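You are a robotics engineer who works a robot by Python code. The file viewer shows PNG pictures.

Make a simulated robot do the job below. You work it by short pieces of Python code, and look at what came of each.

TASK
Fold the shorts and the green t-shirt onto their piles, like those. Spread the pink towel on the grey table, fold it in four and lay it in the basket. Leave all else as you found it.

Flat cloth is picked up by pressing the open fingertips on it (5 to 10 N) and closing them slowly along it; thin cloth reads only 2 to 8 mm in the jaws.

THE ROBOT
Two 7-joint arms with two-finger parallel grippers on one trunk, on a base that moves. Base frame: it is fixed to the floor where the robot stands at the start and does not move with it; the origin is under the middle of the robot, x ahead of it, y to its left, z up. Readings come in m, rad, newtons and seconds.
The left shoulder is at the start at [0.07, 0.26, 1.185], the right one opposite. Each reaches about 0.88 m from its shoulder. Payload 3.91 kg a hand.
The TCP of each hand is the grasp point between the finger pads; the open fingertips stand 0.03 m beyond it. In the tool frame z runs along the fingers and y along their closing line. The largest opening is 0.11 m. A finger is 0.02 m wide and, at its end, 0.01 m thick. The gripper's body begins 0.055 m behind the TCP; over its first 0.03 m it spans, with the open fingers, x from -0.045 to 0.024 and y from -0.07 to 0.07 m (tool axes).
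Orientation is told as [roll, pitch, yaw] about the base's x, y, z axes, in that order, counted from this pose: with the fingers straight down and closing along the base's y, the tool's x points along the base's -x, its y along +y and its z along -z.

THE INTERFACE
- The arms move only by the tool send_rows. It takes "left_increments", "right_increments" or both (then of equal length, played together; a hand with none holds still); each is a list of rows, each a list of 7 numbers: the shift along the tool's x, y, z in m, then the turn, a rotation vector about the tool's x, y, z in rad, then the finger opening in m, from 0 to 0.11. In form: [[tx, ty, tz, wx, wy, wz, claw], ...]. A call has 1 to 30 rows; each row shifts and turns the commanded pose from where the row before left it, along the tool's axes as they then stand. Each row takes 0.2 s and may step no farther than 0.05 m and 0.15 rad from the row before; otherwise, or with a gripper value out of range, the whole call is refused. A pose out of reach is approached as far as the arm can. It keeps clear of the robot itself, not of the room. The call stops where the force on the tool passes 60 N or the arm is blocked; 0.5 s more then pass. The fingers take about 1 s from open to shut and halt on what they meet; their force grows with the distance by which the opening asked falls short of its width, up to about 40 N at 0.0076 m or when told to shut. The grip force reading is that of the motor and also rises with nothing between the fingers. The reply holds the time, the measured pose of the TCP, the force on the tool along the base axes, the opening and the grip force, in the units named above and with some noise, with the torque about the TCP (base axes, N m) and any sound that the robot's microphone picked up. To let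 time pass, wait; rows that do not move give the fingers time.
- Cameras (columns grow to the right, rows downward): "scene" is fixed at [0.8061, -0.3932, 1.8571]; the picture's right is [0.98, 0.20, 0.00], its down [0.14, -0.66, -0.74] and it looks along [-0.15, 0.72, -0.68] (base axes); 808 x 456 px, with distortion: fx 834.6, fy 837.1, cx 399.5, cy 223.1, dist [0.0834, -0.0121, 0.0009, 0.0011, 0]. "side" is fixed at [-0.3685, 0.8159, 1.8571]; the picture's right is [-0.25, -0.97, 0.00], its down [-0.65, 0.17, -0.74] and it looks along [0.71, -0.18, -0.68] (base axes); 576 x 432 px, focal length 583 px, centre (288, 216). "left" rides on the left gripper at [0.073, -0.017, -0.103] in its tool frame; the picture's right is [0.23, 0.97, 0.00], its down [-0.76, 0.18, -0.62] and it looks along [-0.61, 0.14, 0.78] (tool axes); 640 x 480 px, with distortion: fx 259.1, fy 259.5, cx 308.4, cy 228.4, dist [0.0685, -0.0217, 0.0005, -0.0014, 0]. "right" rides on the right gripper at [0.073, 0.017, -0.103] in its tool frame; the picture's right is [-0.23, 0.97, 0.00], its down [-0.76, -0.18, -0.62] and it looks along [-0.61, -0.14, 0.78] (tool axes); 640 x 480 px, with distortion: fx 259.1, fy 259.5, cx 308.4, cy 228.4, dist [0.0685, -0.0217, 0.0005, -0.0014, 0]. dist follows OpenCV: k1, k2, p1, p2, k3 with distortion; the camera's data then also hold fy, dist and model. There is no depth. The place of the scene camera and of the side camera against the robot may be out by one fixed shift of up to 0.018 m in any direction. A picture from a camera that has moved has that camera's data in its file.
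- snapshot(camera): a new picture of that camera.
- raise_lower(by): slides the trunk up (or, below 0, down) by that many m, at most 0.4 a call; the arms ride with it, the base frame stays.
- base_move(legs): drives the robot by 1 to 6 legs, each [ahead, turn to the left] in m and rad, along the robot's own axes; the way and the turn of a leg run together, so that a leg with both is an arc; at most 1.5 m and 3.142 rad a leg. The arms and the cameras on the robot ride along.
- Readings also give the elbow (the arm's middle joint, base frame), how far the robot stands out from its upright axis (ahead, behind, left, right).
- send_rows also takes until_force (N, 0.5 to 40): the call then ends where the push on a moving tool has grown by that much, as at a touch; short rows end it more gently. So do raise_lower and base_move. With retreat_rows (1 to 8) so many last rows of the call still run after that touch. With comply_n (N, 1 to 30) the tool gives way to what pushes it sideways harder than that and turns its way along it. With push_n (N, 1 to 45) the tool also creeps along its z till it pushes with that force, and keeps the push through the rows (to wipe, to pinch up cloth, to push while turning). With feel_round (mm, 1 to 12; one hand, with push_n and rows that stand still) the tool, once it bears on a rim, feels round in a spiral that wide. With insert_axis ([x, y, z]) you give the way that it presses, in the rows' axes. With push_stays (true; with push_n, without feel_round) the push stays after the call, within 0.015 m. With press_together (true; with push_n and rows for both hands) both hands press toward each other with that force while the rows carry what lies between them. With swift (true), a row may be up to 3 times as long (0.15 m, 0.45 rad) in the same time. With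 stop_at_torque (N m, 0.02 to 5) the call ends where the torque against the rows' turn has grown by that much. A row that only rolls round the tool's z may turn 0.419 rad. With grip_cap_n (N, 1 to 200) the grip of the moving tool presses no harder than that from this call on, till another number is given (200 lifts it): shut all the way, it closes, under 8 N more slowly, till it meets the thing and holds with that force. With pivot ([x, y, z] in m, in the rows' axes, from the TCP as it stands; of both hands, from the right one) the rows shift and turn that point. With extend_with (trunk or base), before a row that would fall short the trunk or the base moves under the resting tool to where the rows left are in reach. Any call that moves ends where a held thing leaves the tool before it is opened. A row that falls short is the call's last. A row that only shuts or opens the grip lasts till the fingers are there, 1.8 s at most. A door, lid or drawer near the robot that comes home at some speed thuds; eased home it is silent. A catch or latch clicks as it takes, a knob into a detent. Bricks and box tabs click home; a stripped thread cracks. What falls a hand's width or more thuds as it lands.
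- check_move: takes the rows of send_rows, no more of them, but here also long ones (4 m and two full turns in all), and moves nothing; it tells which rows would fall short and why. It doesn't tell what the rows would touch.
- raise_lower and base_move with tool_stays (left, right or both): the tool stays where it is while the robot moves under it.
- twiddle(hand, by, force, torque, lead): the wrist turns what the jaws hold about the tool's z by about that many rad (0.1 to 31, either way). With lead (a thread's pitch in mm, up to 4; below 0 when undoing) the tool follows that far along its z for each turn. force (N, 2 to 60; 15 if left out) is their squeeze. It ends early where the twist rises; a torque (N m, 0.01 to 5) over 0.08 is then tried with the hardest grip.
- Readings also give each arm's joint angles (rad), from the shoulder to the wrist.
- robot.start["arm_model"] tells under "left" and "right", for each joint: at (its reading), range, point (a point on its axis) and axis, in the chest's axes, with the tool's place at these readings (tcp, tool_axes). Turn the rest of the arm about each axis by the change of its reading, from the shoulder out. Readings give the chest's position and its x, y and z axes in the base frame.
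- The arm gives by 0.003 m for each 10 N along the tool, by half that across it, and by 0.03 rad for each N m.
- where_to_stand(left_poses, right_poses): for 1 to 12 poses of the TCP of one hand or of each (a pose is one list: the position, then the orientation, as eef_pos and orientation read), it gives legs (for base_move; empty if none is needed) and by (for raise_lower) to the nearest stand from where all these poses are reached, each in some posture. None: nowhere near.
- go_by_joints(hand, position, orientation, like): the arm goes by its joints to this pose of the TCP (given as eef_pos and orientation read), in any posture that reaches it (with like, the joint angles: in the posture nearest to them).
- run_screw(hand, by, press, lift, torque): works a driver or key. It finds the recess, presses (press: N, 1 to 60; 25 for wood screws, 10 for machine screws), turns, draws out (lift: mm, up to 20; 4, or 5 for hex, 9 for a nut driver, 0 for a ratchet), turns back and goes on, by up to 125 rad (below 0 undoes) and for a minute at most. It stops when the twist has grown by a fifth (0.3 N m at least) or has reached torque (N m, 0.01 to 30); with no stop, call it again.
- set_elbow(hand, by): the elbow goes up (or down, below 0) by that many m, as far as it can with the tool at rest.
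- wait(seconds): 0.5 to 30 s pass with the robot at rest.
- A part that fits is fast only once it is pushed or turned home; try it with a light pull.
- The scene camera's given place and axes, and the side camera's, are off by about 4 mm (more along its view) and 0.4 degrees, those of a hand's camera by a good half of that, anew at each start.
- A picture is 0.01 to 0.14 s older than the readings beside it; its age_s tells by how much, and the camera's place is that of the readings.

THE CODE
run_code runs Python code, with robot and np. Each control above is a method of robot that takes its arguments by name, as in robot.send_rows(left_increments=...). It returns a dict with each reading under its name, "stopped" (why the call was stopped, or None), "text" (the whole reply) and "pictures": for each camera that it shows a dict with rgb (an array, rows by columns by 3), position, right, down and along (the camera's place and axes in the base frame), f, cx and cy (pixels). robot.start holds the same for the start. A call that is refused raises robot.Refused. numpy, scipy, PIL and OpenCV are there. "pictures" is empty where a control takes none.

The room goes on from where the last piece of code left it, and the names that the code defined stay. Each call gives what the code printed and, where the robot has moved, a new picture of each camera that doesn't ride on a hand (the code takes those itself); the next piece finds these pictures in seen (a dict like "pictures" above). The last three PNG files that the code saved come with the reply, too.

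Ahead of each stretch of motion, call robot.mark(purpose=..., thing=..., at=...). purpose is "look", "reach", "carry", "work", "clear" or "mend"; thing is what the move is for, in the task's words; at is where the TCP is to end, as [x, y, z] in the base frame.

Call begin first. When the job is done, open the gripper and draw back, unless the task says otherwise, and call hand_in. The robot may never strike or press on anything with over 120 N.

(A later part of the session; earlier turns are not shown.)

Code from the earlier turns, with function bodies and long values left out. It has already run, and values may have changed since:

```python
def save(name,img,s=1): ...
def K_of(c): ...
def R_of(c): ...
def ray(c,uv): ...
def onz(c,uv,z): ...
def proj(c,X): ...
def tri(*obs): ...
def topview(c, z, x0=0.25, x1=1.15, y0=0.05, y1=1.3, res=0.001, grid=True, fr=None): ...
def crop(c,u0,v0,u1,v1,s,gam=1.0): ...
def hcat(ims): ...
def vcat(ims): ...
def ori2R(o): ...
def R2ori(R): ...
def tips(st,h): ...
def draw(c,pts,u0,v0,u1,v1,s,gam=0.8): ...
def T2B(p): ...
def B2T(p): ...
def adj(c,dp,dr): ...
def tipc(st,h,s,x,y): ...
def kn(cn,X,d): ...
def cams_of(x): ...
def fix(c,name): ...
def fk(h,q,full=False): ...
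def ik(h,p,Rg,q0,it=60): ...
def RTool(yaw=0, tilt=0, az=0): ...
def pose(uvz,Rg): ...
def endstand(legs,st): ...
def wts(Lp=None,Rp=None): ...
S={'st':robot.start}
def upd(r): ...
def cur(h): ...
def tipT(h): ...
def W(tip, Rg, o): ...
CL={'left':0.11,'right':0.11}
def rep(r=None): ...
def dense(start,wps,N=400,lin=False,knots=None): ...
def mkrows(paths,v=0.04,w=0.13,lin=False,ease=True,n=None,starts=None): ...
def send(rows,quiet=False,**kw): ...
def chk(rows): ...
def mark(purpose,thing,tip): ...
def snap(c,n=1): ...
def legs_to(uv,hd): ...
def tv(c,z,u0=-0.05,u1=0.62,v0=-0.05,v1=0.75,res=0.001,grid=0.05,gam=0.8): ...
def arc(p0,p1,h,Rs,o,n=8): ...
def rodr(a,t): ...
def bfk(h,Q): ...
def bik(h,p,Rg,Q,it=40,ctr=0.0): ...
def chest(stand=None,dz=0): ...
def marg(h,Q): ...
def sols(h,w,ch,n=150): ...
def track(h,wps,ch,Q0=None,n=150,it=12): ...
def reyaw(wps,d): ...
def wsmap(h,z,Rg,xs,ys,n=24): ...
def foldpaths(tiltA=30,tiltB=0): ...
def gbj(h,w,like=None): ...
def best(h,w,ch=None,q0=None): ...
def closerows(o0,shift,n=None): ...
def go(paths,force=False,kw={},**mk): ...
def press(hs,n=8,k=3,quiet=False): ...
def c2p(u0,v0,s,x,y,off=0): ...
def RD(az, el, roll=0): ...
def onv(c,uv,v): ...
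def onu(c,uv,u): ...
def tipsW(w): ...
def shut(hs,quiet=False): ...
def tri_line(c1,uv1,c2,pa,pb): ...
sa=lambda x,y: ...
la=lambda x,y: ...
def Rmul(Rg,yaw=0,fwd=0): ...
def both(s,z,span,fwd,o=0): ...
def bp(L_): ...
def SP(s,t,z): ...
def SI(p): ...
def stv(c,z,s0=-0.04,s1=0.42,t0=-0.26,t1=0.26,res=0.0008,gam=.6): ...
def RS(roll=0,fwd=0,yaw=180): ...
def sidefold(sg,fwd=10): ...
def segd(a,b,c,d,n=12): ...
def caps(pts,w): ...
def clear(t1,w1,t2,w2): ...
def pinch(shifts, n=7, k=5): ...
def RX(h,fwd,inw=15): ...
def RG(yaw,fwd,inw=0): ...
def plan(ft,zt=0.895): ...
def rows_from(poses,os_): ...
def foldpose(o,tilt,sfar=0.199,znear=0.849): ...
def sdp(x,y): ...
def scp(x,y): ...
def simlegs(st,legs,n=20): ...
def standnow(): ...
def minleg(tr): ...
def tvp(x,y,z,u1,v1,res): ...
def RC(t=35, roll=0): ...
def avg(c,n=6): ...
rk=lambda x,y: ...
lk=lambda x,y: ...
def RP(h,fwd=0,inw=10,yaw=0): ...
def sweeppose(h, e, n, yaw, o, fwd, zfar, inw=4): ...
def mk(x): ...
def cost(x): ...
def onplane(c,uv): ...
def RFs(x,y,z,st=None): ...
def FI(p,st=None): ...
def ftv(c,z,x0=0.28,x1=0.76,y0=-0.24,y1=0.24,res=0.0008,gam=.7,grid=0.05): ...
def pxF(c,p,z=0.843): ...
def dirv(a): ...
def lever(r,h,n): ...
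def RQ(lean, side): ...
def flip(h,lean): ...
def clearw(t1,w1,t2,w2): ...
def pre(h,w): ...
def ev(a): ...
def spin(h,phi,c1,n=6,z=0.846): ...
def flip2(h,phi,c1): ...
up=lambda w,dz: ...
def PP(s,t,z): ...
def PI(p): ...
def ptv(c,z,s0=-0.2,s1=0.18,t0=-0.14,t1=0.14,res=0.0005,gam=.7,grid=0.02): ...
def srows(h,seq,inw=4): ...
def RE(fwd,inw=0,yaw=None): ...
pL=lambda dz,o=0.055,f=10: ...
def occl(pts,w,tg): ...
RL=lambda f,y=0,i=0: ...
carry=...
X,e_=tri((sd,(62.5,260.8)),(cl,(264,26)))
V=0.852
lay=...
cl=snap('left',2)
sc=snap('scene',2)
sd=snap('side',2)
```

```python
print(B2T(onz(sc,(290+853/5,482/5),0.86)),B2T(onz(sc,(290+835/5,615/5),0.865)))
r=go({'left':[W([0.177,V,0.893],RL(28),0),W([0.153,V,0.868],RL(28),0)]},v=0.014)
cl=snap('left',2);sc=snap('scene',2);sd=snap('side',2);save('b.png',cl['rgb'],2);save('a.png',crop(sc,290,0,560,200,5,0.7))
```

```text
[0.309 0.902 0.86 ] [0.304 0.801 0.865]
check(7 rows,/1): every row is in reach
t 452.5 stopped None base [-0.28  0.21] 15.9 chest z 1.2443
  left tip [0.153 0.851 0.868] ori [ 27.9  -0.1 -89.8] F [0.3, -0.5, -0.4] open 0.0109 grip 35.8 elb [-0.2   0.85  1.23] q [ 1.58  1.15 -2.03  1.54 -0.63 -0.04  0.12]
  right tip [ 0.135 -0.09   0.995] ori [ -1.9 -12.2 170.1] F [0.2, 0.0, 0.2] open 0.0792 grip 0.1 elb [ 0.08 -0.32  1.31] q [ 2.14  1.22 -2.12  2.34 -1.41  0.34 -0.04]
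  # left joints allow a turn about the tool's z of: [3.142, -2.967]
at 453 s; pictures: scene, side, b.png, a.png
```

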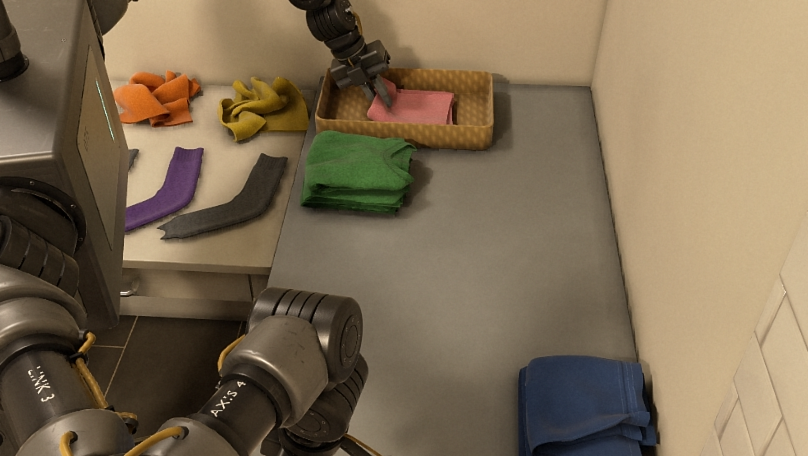

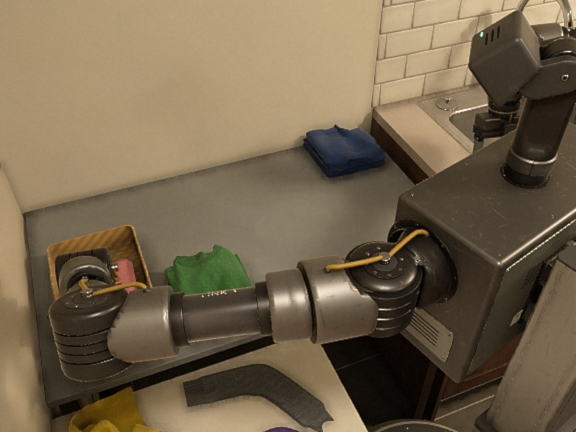

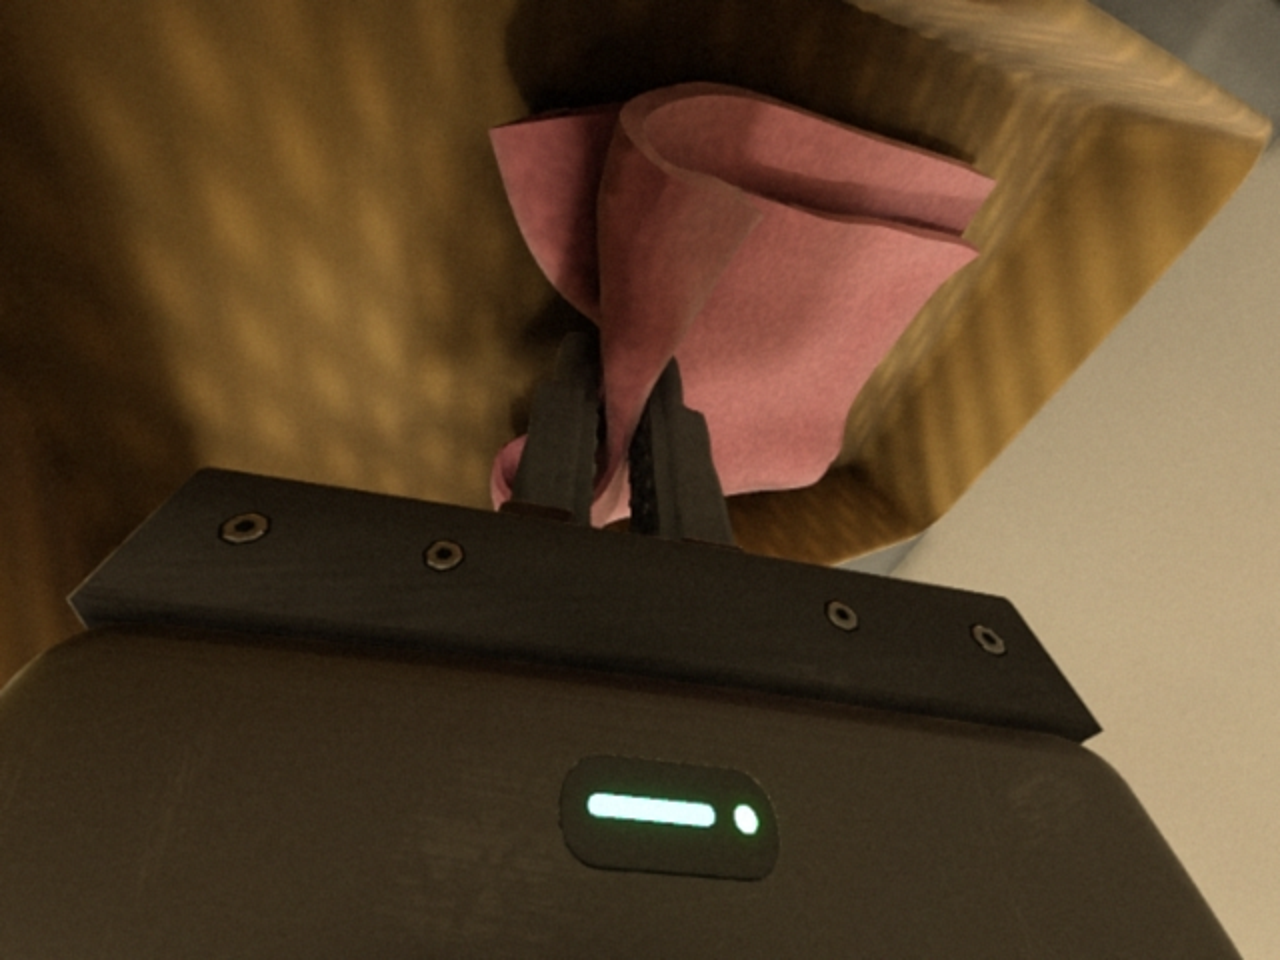

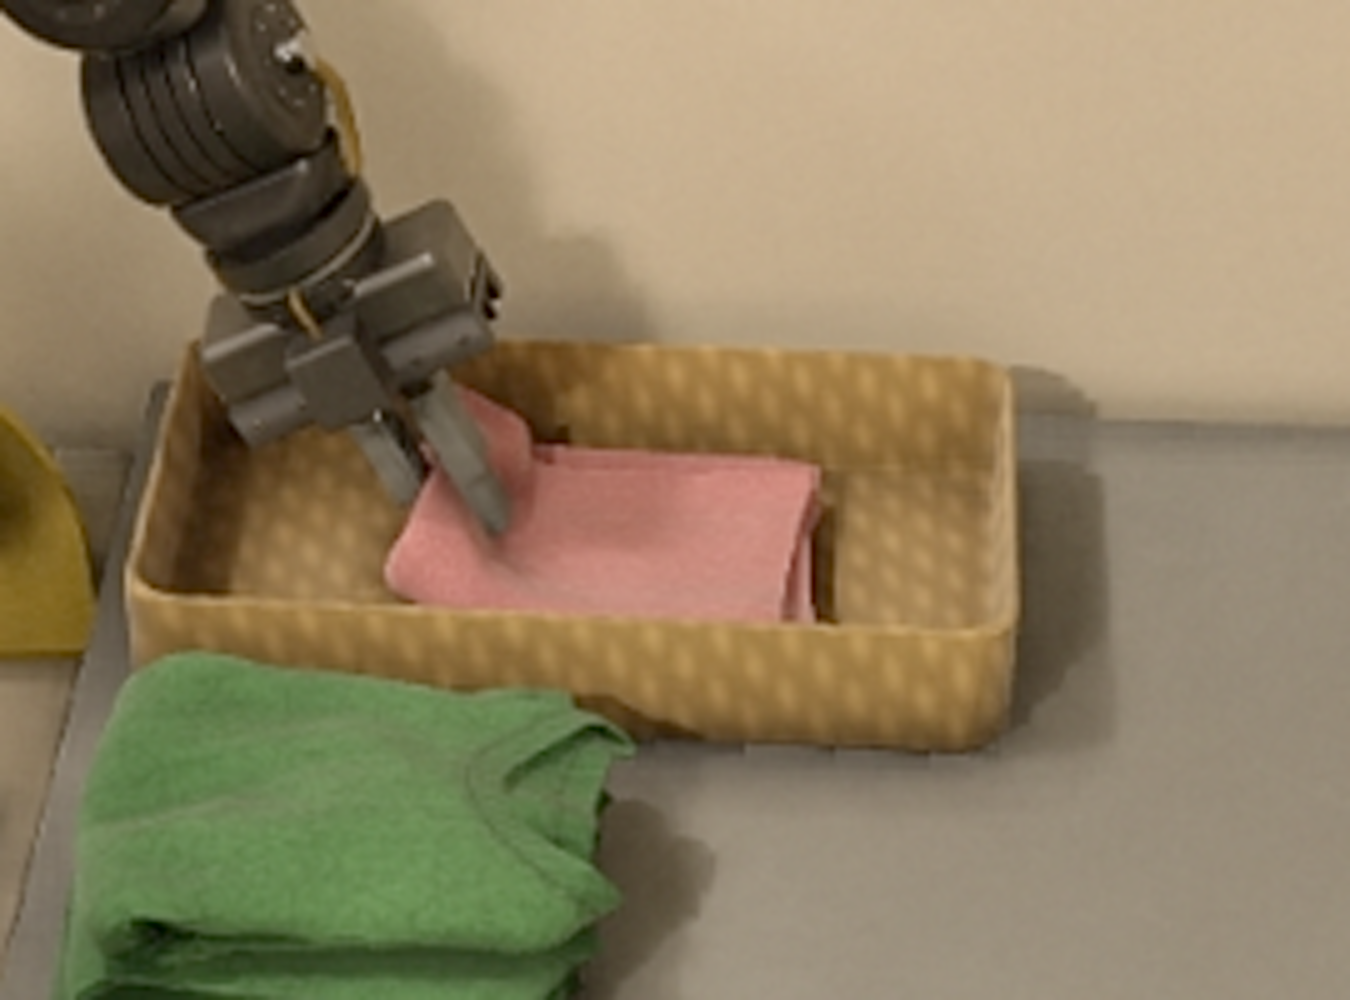

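```python
mark('clear','pink towel',[0.134,V,0.872])
CL['left']=0.011
rows=mkrows({'left':[W([0.144,V,0.868],RL(23),0.035),W([0.132,V,0.872],RL(16),0.062)]},n=7)
rows['left'].append([0,0,0,0,0,0,0.062])
if 'every row' in chk(rows)['text']: r=send(rows)
cl=snap('left',2);sc=snap('scene',2);sd=snap('side',2);save('b.png',crop(cl,100,0,640,300,2.5,0.7));save('a.png',crop(sc,290,0,560,200,5,0.7))
```

```text
check(8 rows,/1): every row is in reach
t 455.2 stopped None base [-0.28  0.21] 15.9 chest z 1.2433
  left tip [0.132 0.853 0.872] ori [ 15.9   0.  -89.9] F [0.2, -0.6, -0.2] open 0.062 grip 0.1 elb [-0.16  0.84  1.25] q [ 1.68  1.06 -2.1   1.47 -0.87  0.05  0.17]
  right tip [ 0.135 -0.09   0.995] ori [ -1.8 -12.2 170.1] F [0.3, 0.0, 0.4] open 0.0792 grip 0.1 elb [ 0.08 -0.32  1.31] q [ 2.14  1.22 -2.12  2.34 -1.42  0.34 -0.04]
  # left joints allow a turn about the tool's z of: [3.316, -2.967]
at 455 s; pictures: scene, side, b.png, a.png
```

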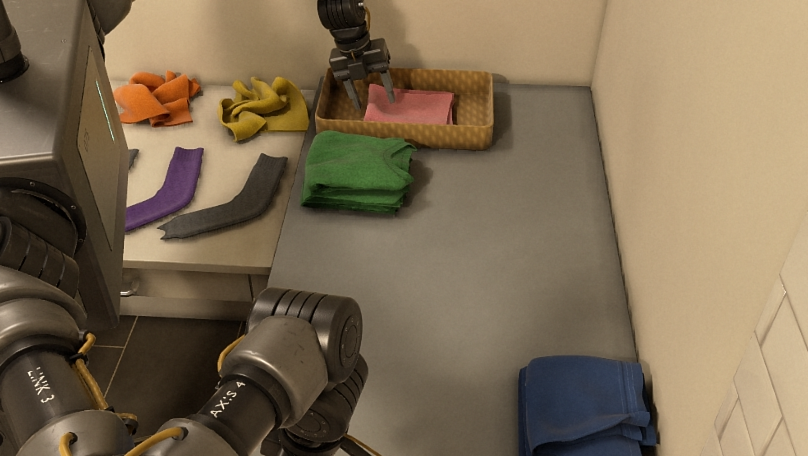

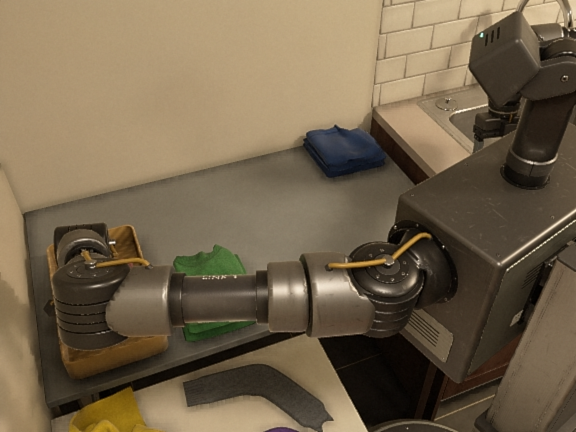

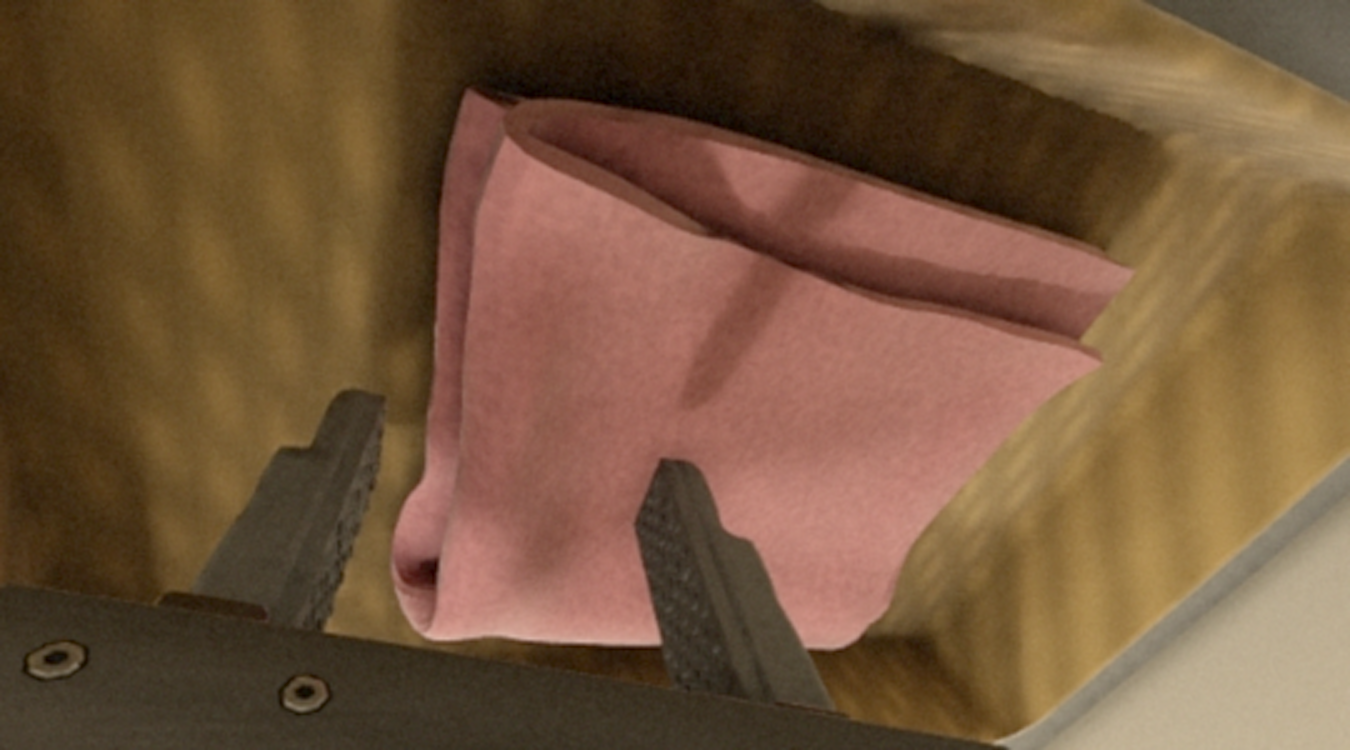

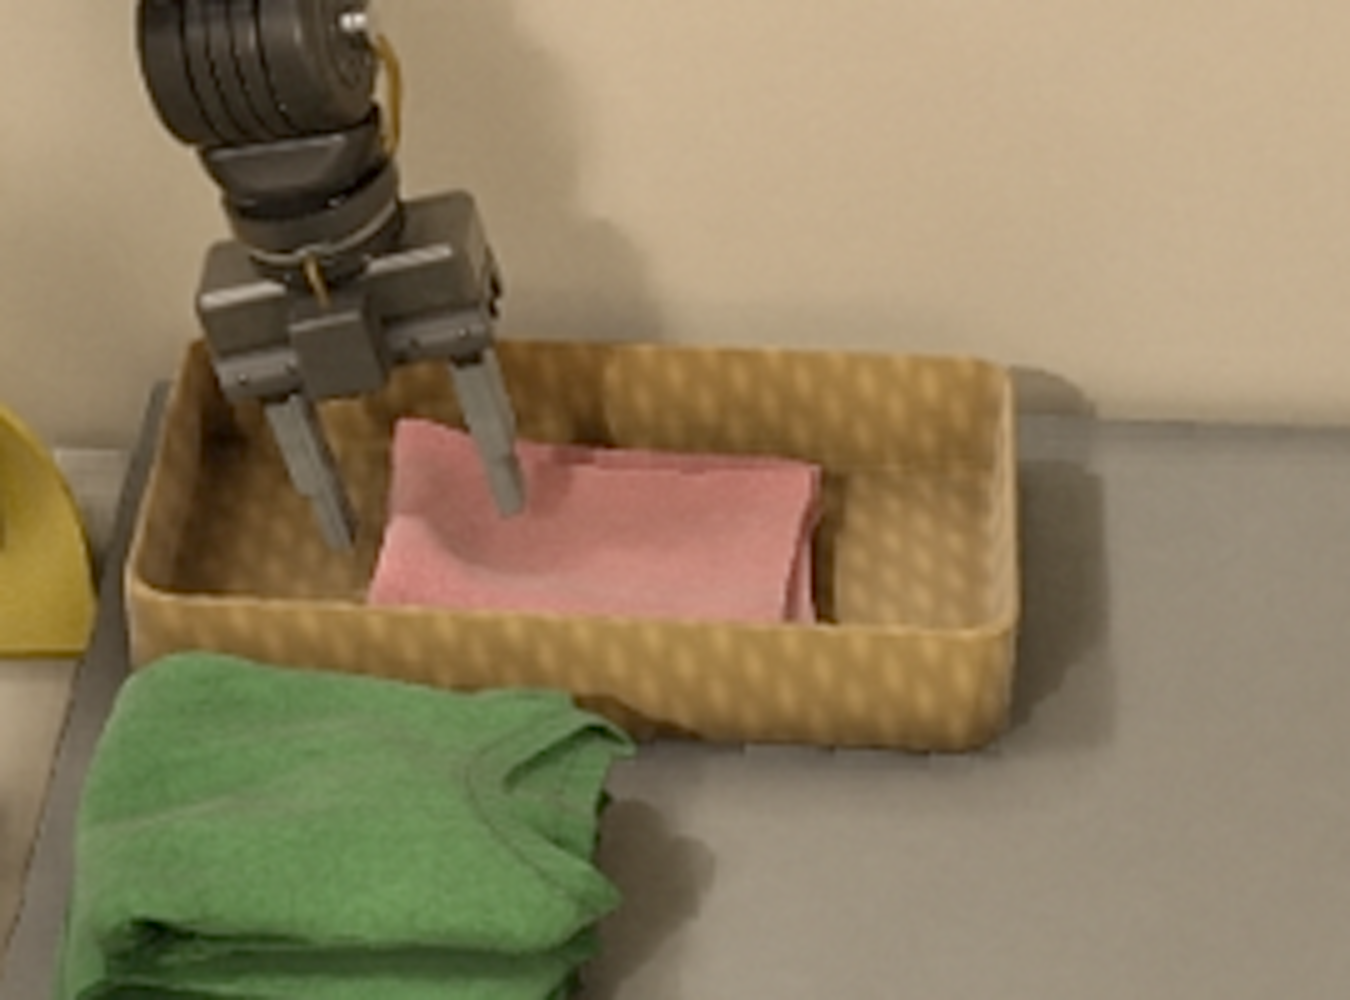

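```python
mark('clear','pink towel',[0.13,0.845,0.96])
r=go({'left':[W([0.128,V,0.91],RL(15),0.066),W([0.13,0.845,0.96],RL(13),0.07)]},v=0.025)
cl=snap('left',3);sc=snap('scene',3);sd=snap('side',2);save('b.png',crop(cl,150,0,600,300,3,0.7));save('a.png',crop(sc,290,30,520,170,6,0.7));save('c.png',tv(cl,0.86,0.04,0.38,0.72,0.98,0.0004,0.02))
```

```text
check(5 rows,/1): every row is in reach
t 456.7 stopped None base [-0.28  0.21] 15.9 chest z 1.2433
  left tip [0.13  0.845 0.96 ] ori [ 13.1   0.3 -90.3] F [0.0, -0.5, -0.7] open 0.071 grip 0.0 elb [-0.17  0.84  1.29] q [ 1.87  1.06 -2.05  1.52 -1.14  0.11  0.2 ]
  right tip [ 0.135 -0.09   0.995] ori [ -1.8 -12.2 170.1] F [0.3, 0.0, 0.4] open 0.0792 grip 0.0 elb [ 0.08 -0.32  1.31] q [ 2.14  1.22 -2.12  2.34 -1.42  0.34 -0.04]
  # left joints allow a turn about the tool's z of: [3.316, -2.793]
at 457 s; pictures: scene, side, b.png, a.png, c.png
```

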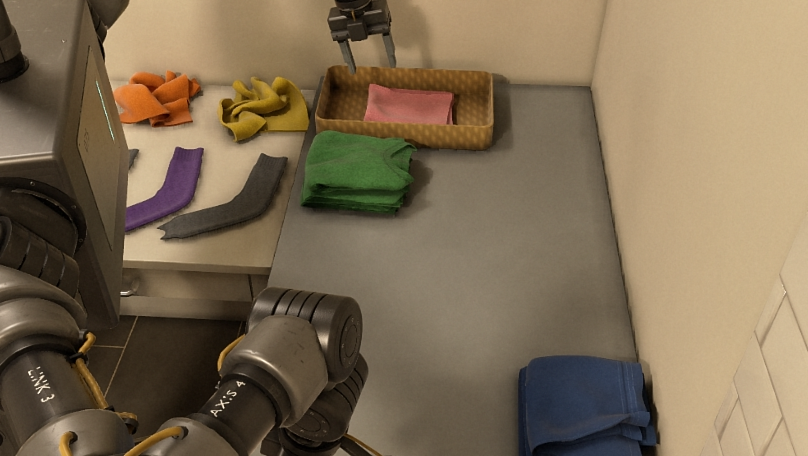

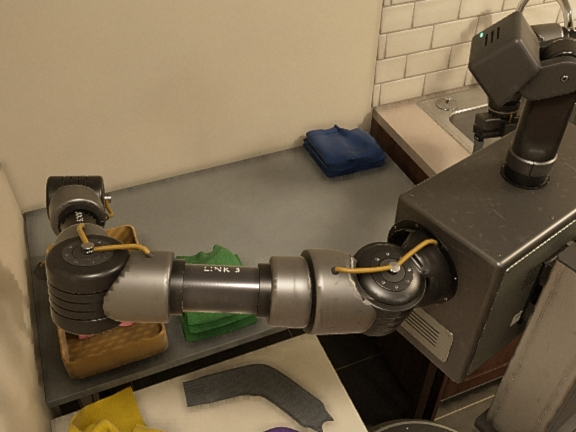

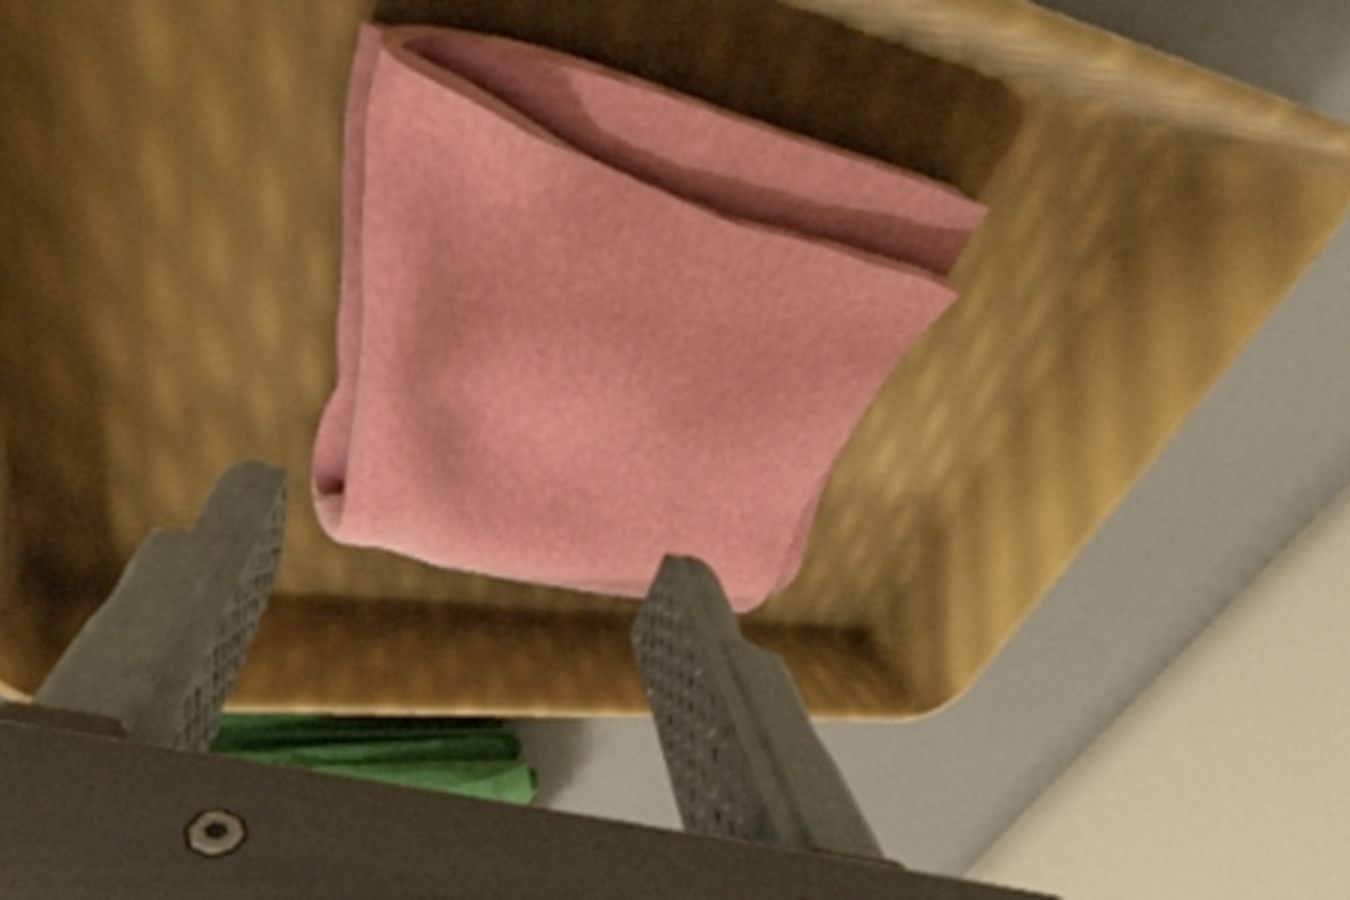

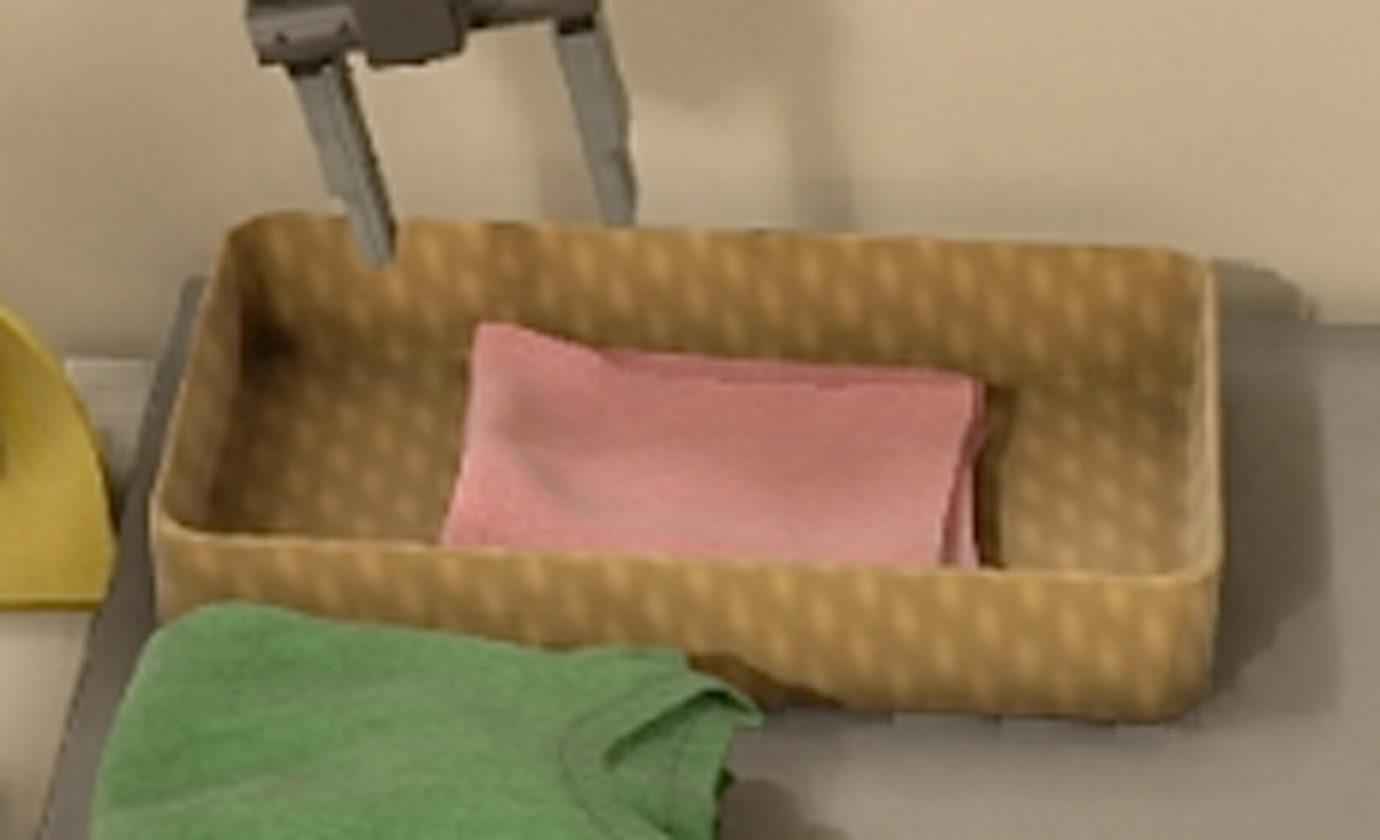

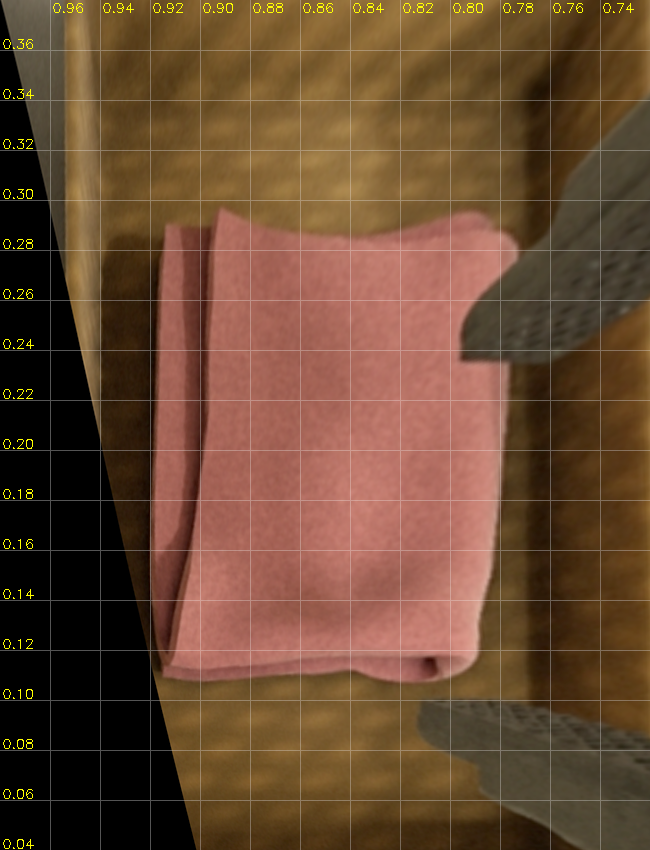

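```python
for a_,b_ in [((370.5,84.3),(278,17)),((452,93),(469,98))]:
    X,e_=tri((sc,a_),(cl,b_));print(B2T(X),e_)
CLB=cl
for tip,Rl in [([0.14,0.40,1.05],RP('left',5,0,-35)),([0.12,0.33,1.05],RP('left',0,0,-45)),([0.2,0.38,1.06],RP('left',5,5,-45)),([0.10,0.62,1.06],RP('left',5,0,-15))]:
    wps=[W([0.14,0.80,1.02],RL(11,-4),0.075),W([0.15,(0.8+tip[1])/2,1.055],RL(8,-15),0.08),W(tip,Rl,0.08)]
    t=track('left',wps,chest(),S['st']['left_joint angles']);print(tip,round(t[0],2),t[1][-1].round(2),B2T(t[2][-1][3]).round(2))
```

```text
[0.116 0.912 0.874] [0.003, 0.003]
[0.289 0.894 0.871] [0.0024, 0.0024]
[0.14, 0.4, 1.05] 0.21 [ 2.06  0.24 -1.87  2.02 -1.14  0.28  0.91] [0.03 0.63 1.41]
[0.12, 0.33, 1.05] 0.21 [ 2.07  0.03 -1.84  1.95 -1.15  0.38  0.88] [0.05 0.55 1.42]
[0.2, 0.38, 1.06] 0.21 [ 2.03  0.15 -1.91  1.68 -1.12  0.46  0.51] [0.04 0.6  1.4 ]
[0.1, 0.62, 1.06] 0.19 [ 2.17  0.76 -2.05  2.09 -1.25  0.28  0.75] [-0.11  0.78  1.4 ]
at 457 s; pictures: none, as the robot has not moved
```

```python
mark('clear','pink towel',[0.13,0.40,1.05])
r=go({'left':[W([0.135,0.80,1.02],RL(11,-4),0.075),W([0.14,0.6,1.055],RL(8,-18),0.08),W([0.13,0.40,1.05],RL(5,-35),0.08)]},v=0.04)
sc=snap('scene',4);sd=snap('side',4);cl=snap('left',2)
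save('a.png',sc['rgb'],2);save('b.png',sd['rgb'],2.5);save('c.png',crop(cl,0,0,640,330,2.2,0.7))
```

```text
check(14 rows,/1): every row is in reach
t 460.0 stopped None base [-0.28  0.21] 15.9 chest z 1.2449
  left tip [0.132 0.4   1.051] ori [   4.9    0.  -124.6] F [0.2, -0.4, -0.3] open 0.08 grip 0.1 elb [0.03 0.63 1.4 ] q [ 2.03  0.25 -1.82  2.05 -1.2   0.26  0.94]
  right tip [ 0.136 -0.09   0.995] ori [ -1.8 -12.2 170.1] F [0.0, 0.2, 0.5] open 0.0792 grip 0.0 elb [ 0.09 -0.32  1.31] q [ 2.14  1.22 -2.12  2.34 -1.41  0.34 -0.04]
  # left joints allow a turn about the tool's z of: [4.014, -2.094]
at 460 s; pictures: scene, side, a.png, b.png, c.png
```

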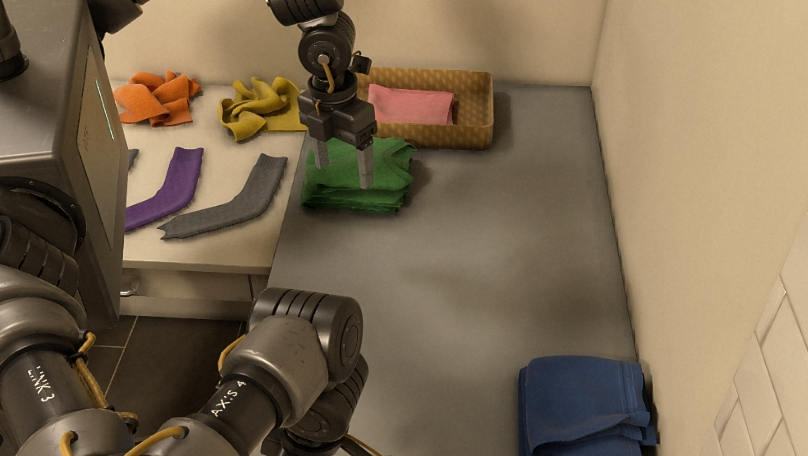

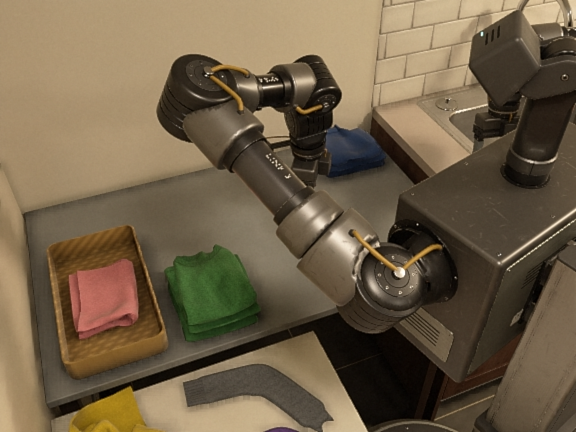

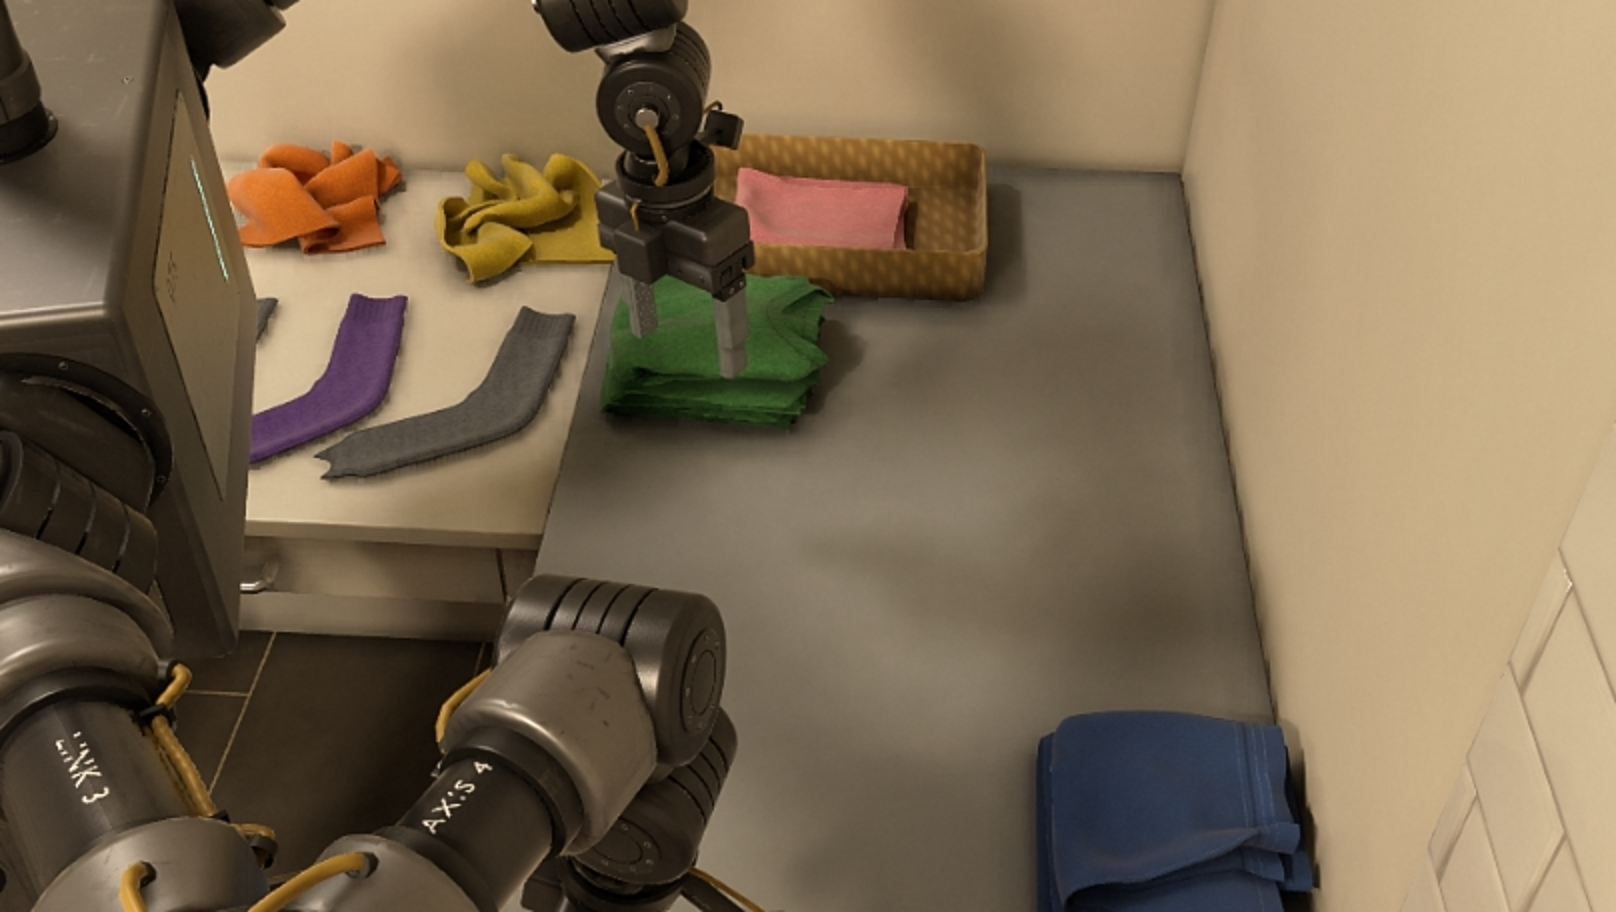

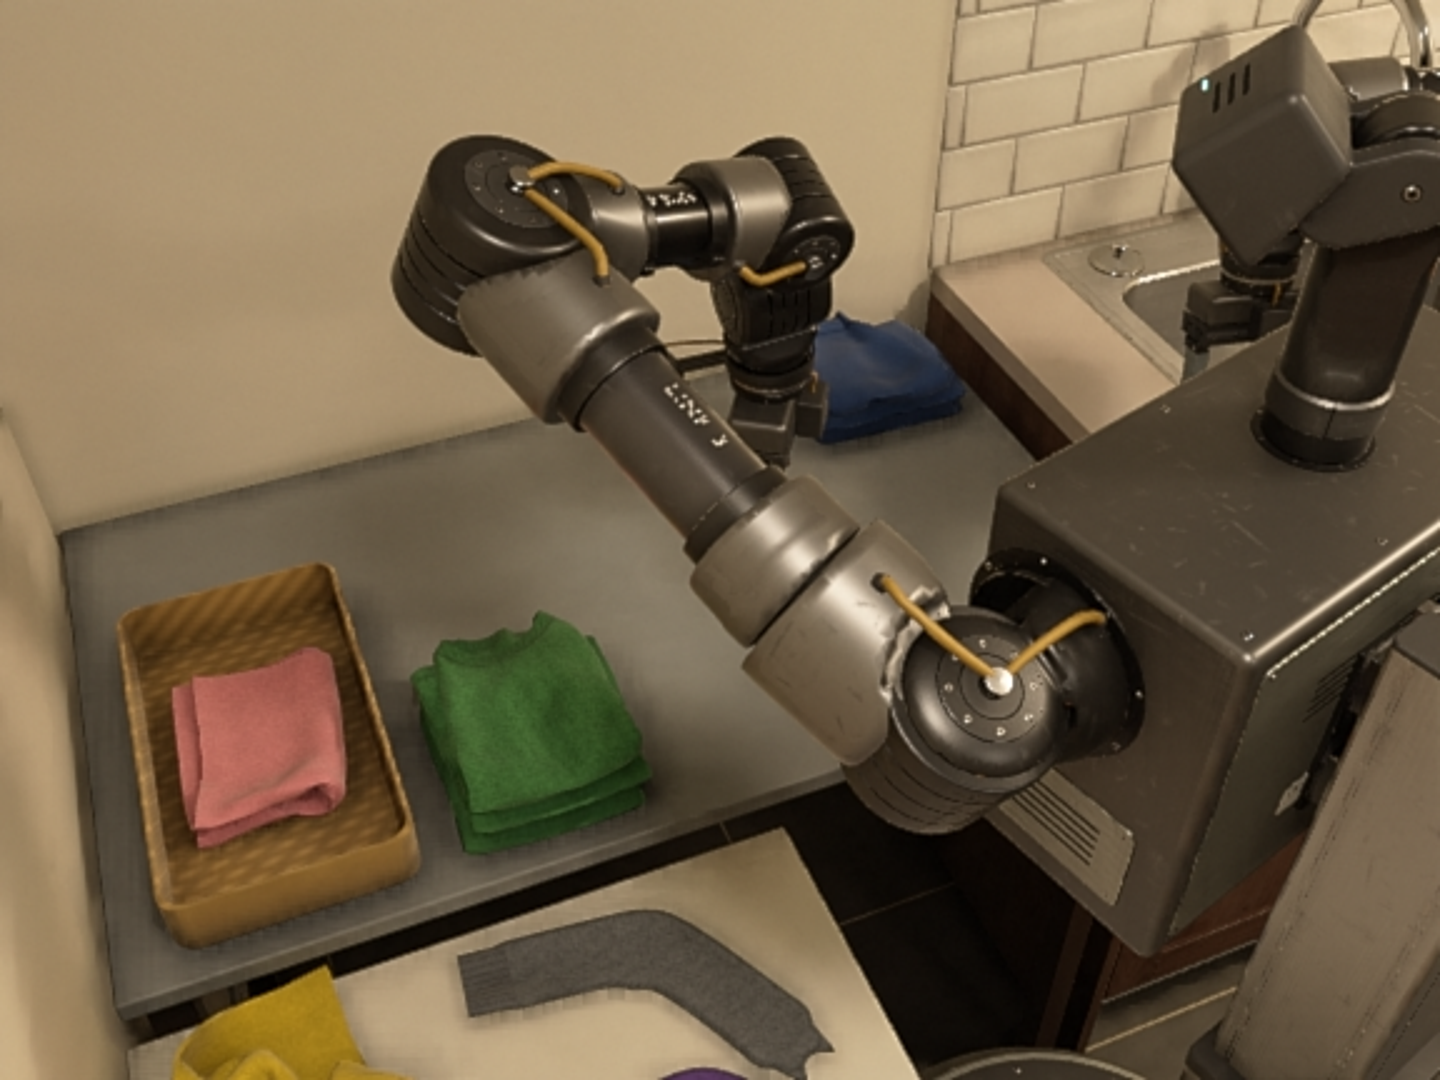

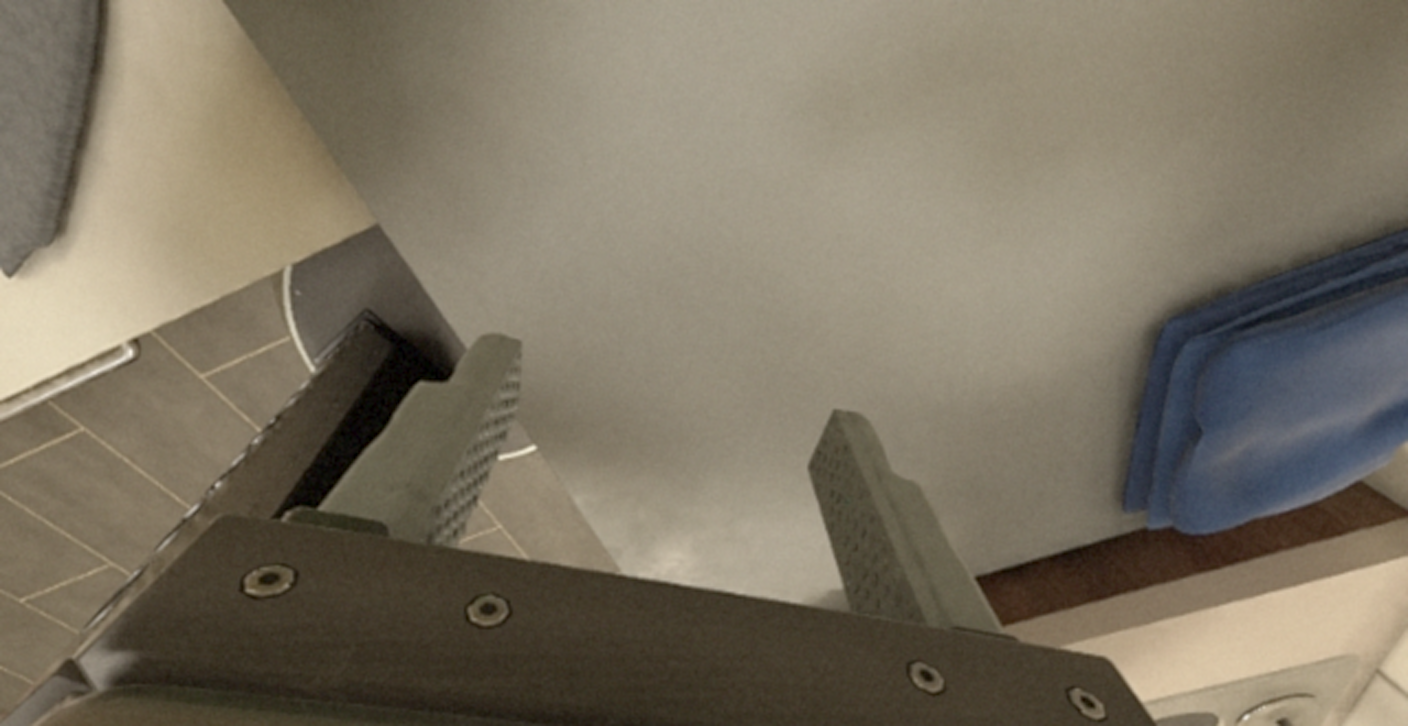

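```python
p0=robot.start['pictures'];print(list(p0))
save('a.png',vcat([p0['scene']['rgb'],sc['rgb']]),1.5)
save('b.png',hcat([p0['side']['rgb'],sd['rgb']]),1.5)
save('c.png',hcat([crop(sd,30,210,280,390,5,0.7)]))
```

```text
['scene', 'right', 'left', 'side']
at 460 s; pictures: a.png, b.png, c.png
```

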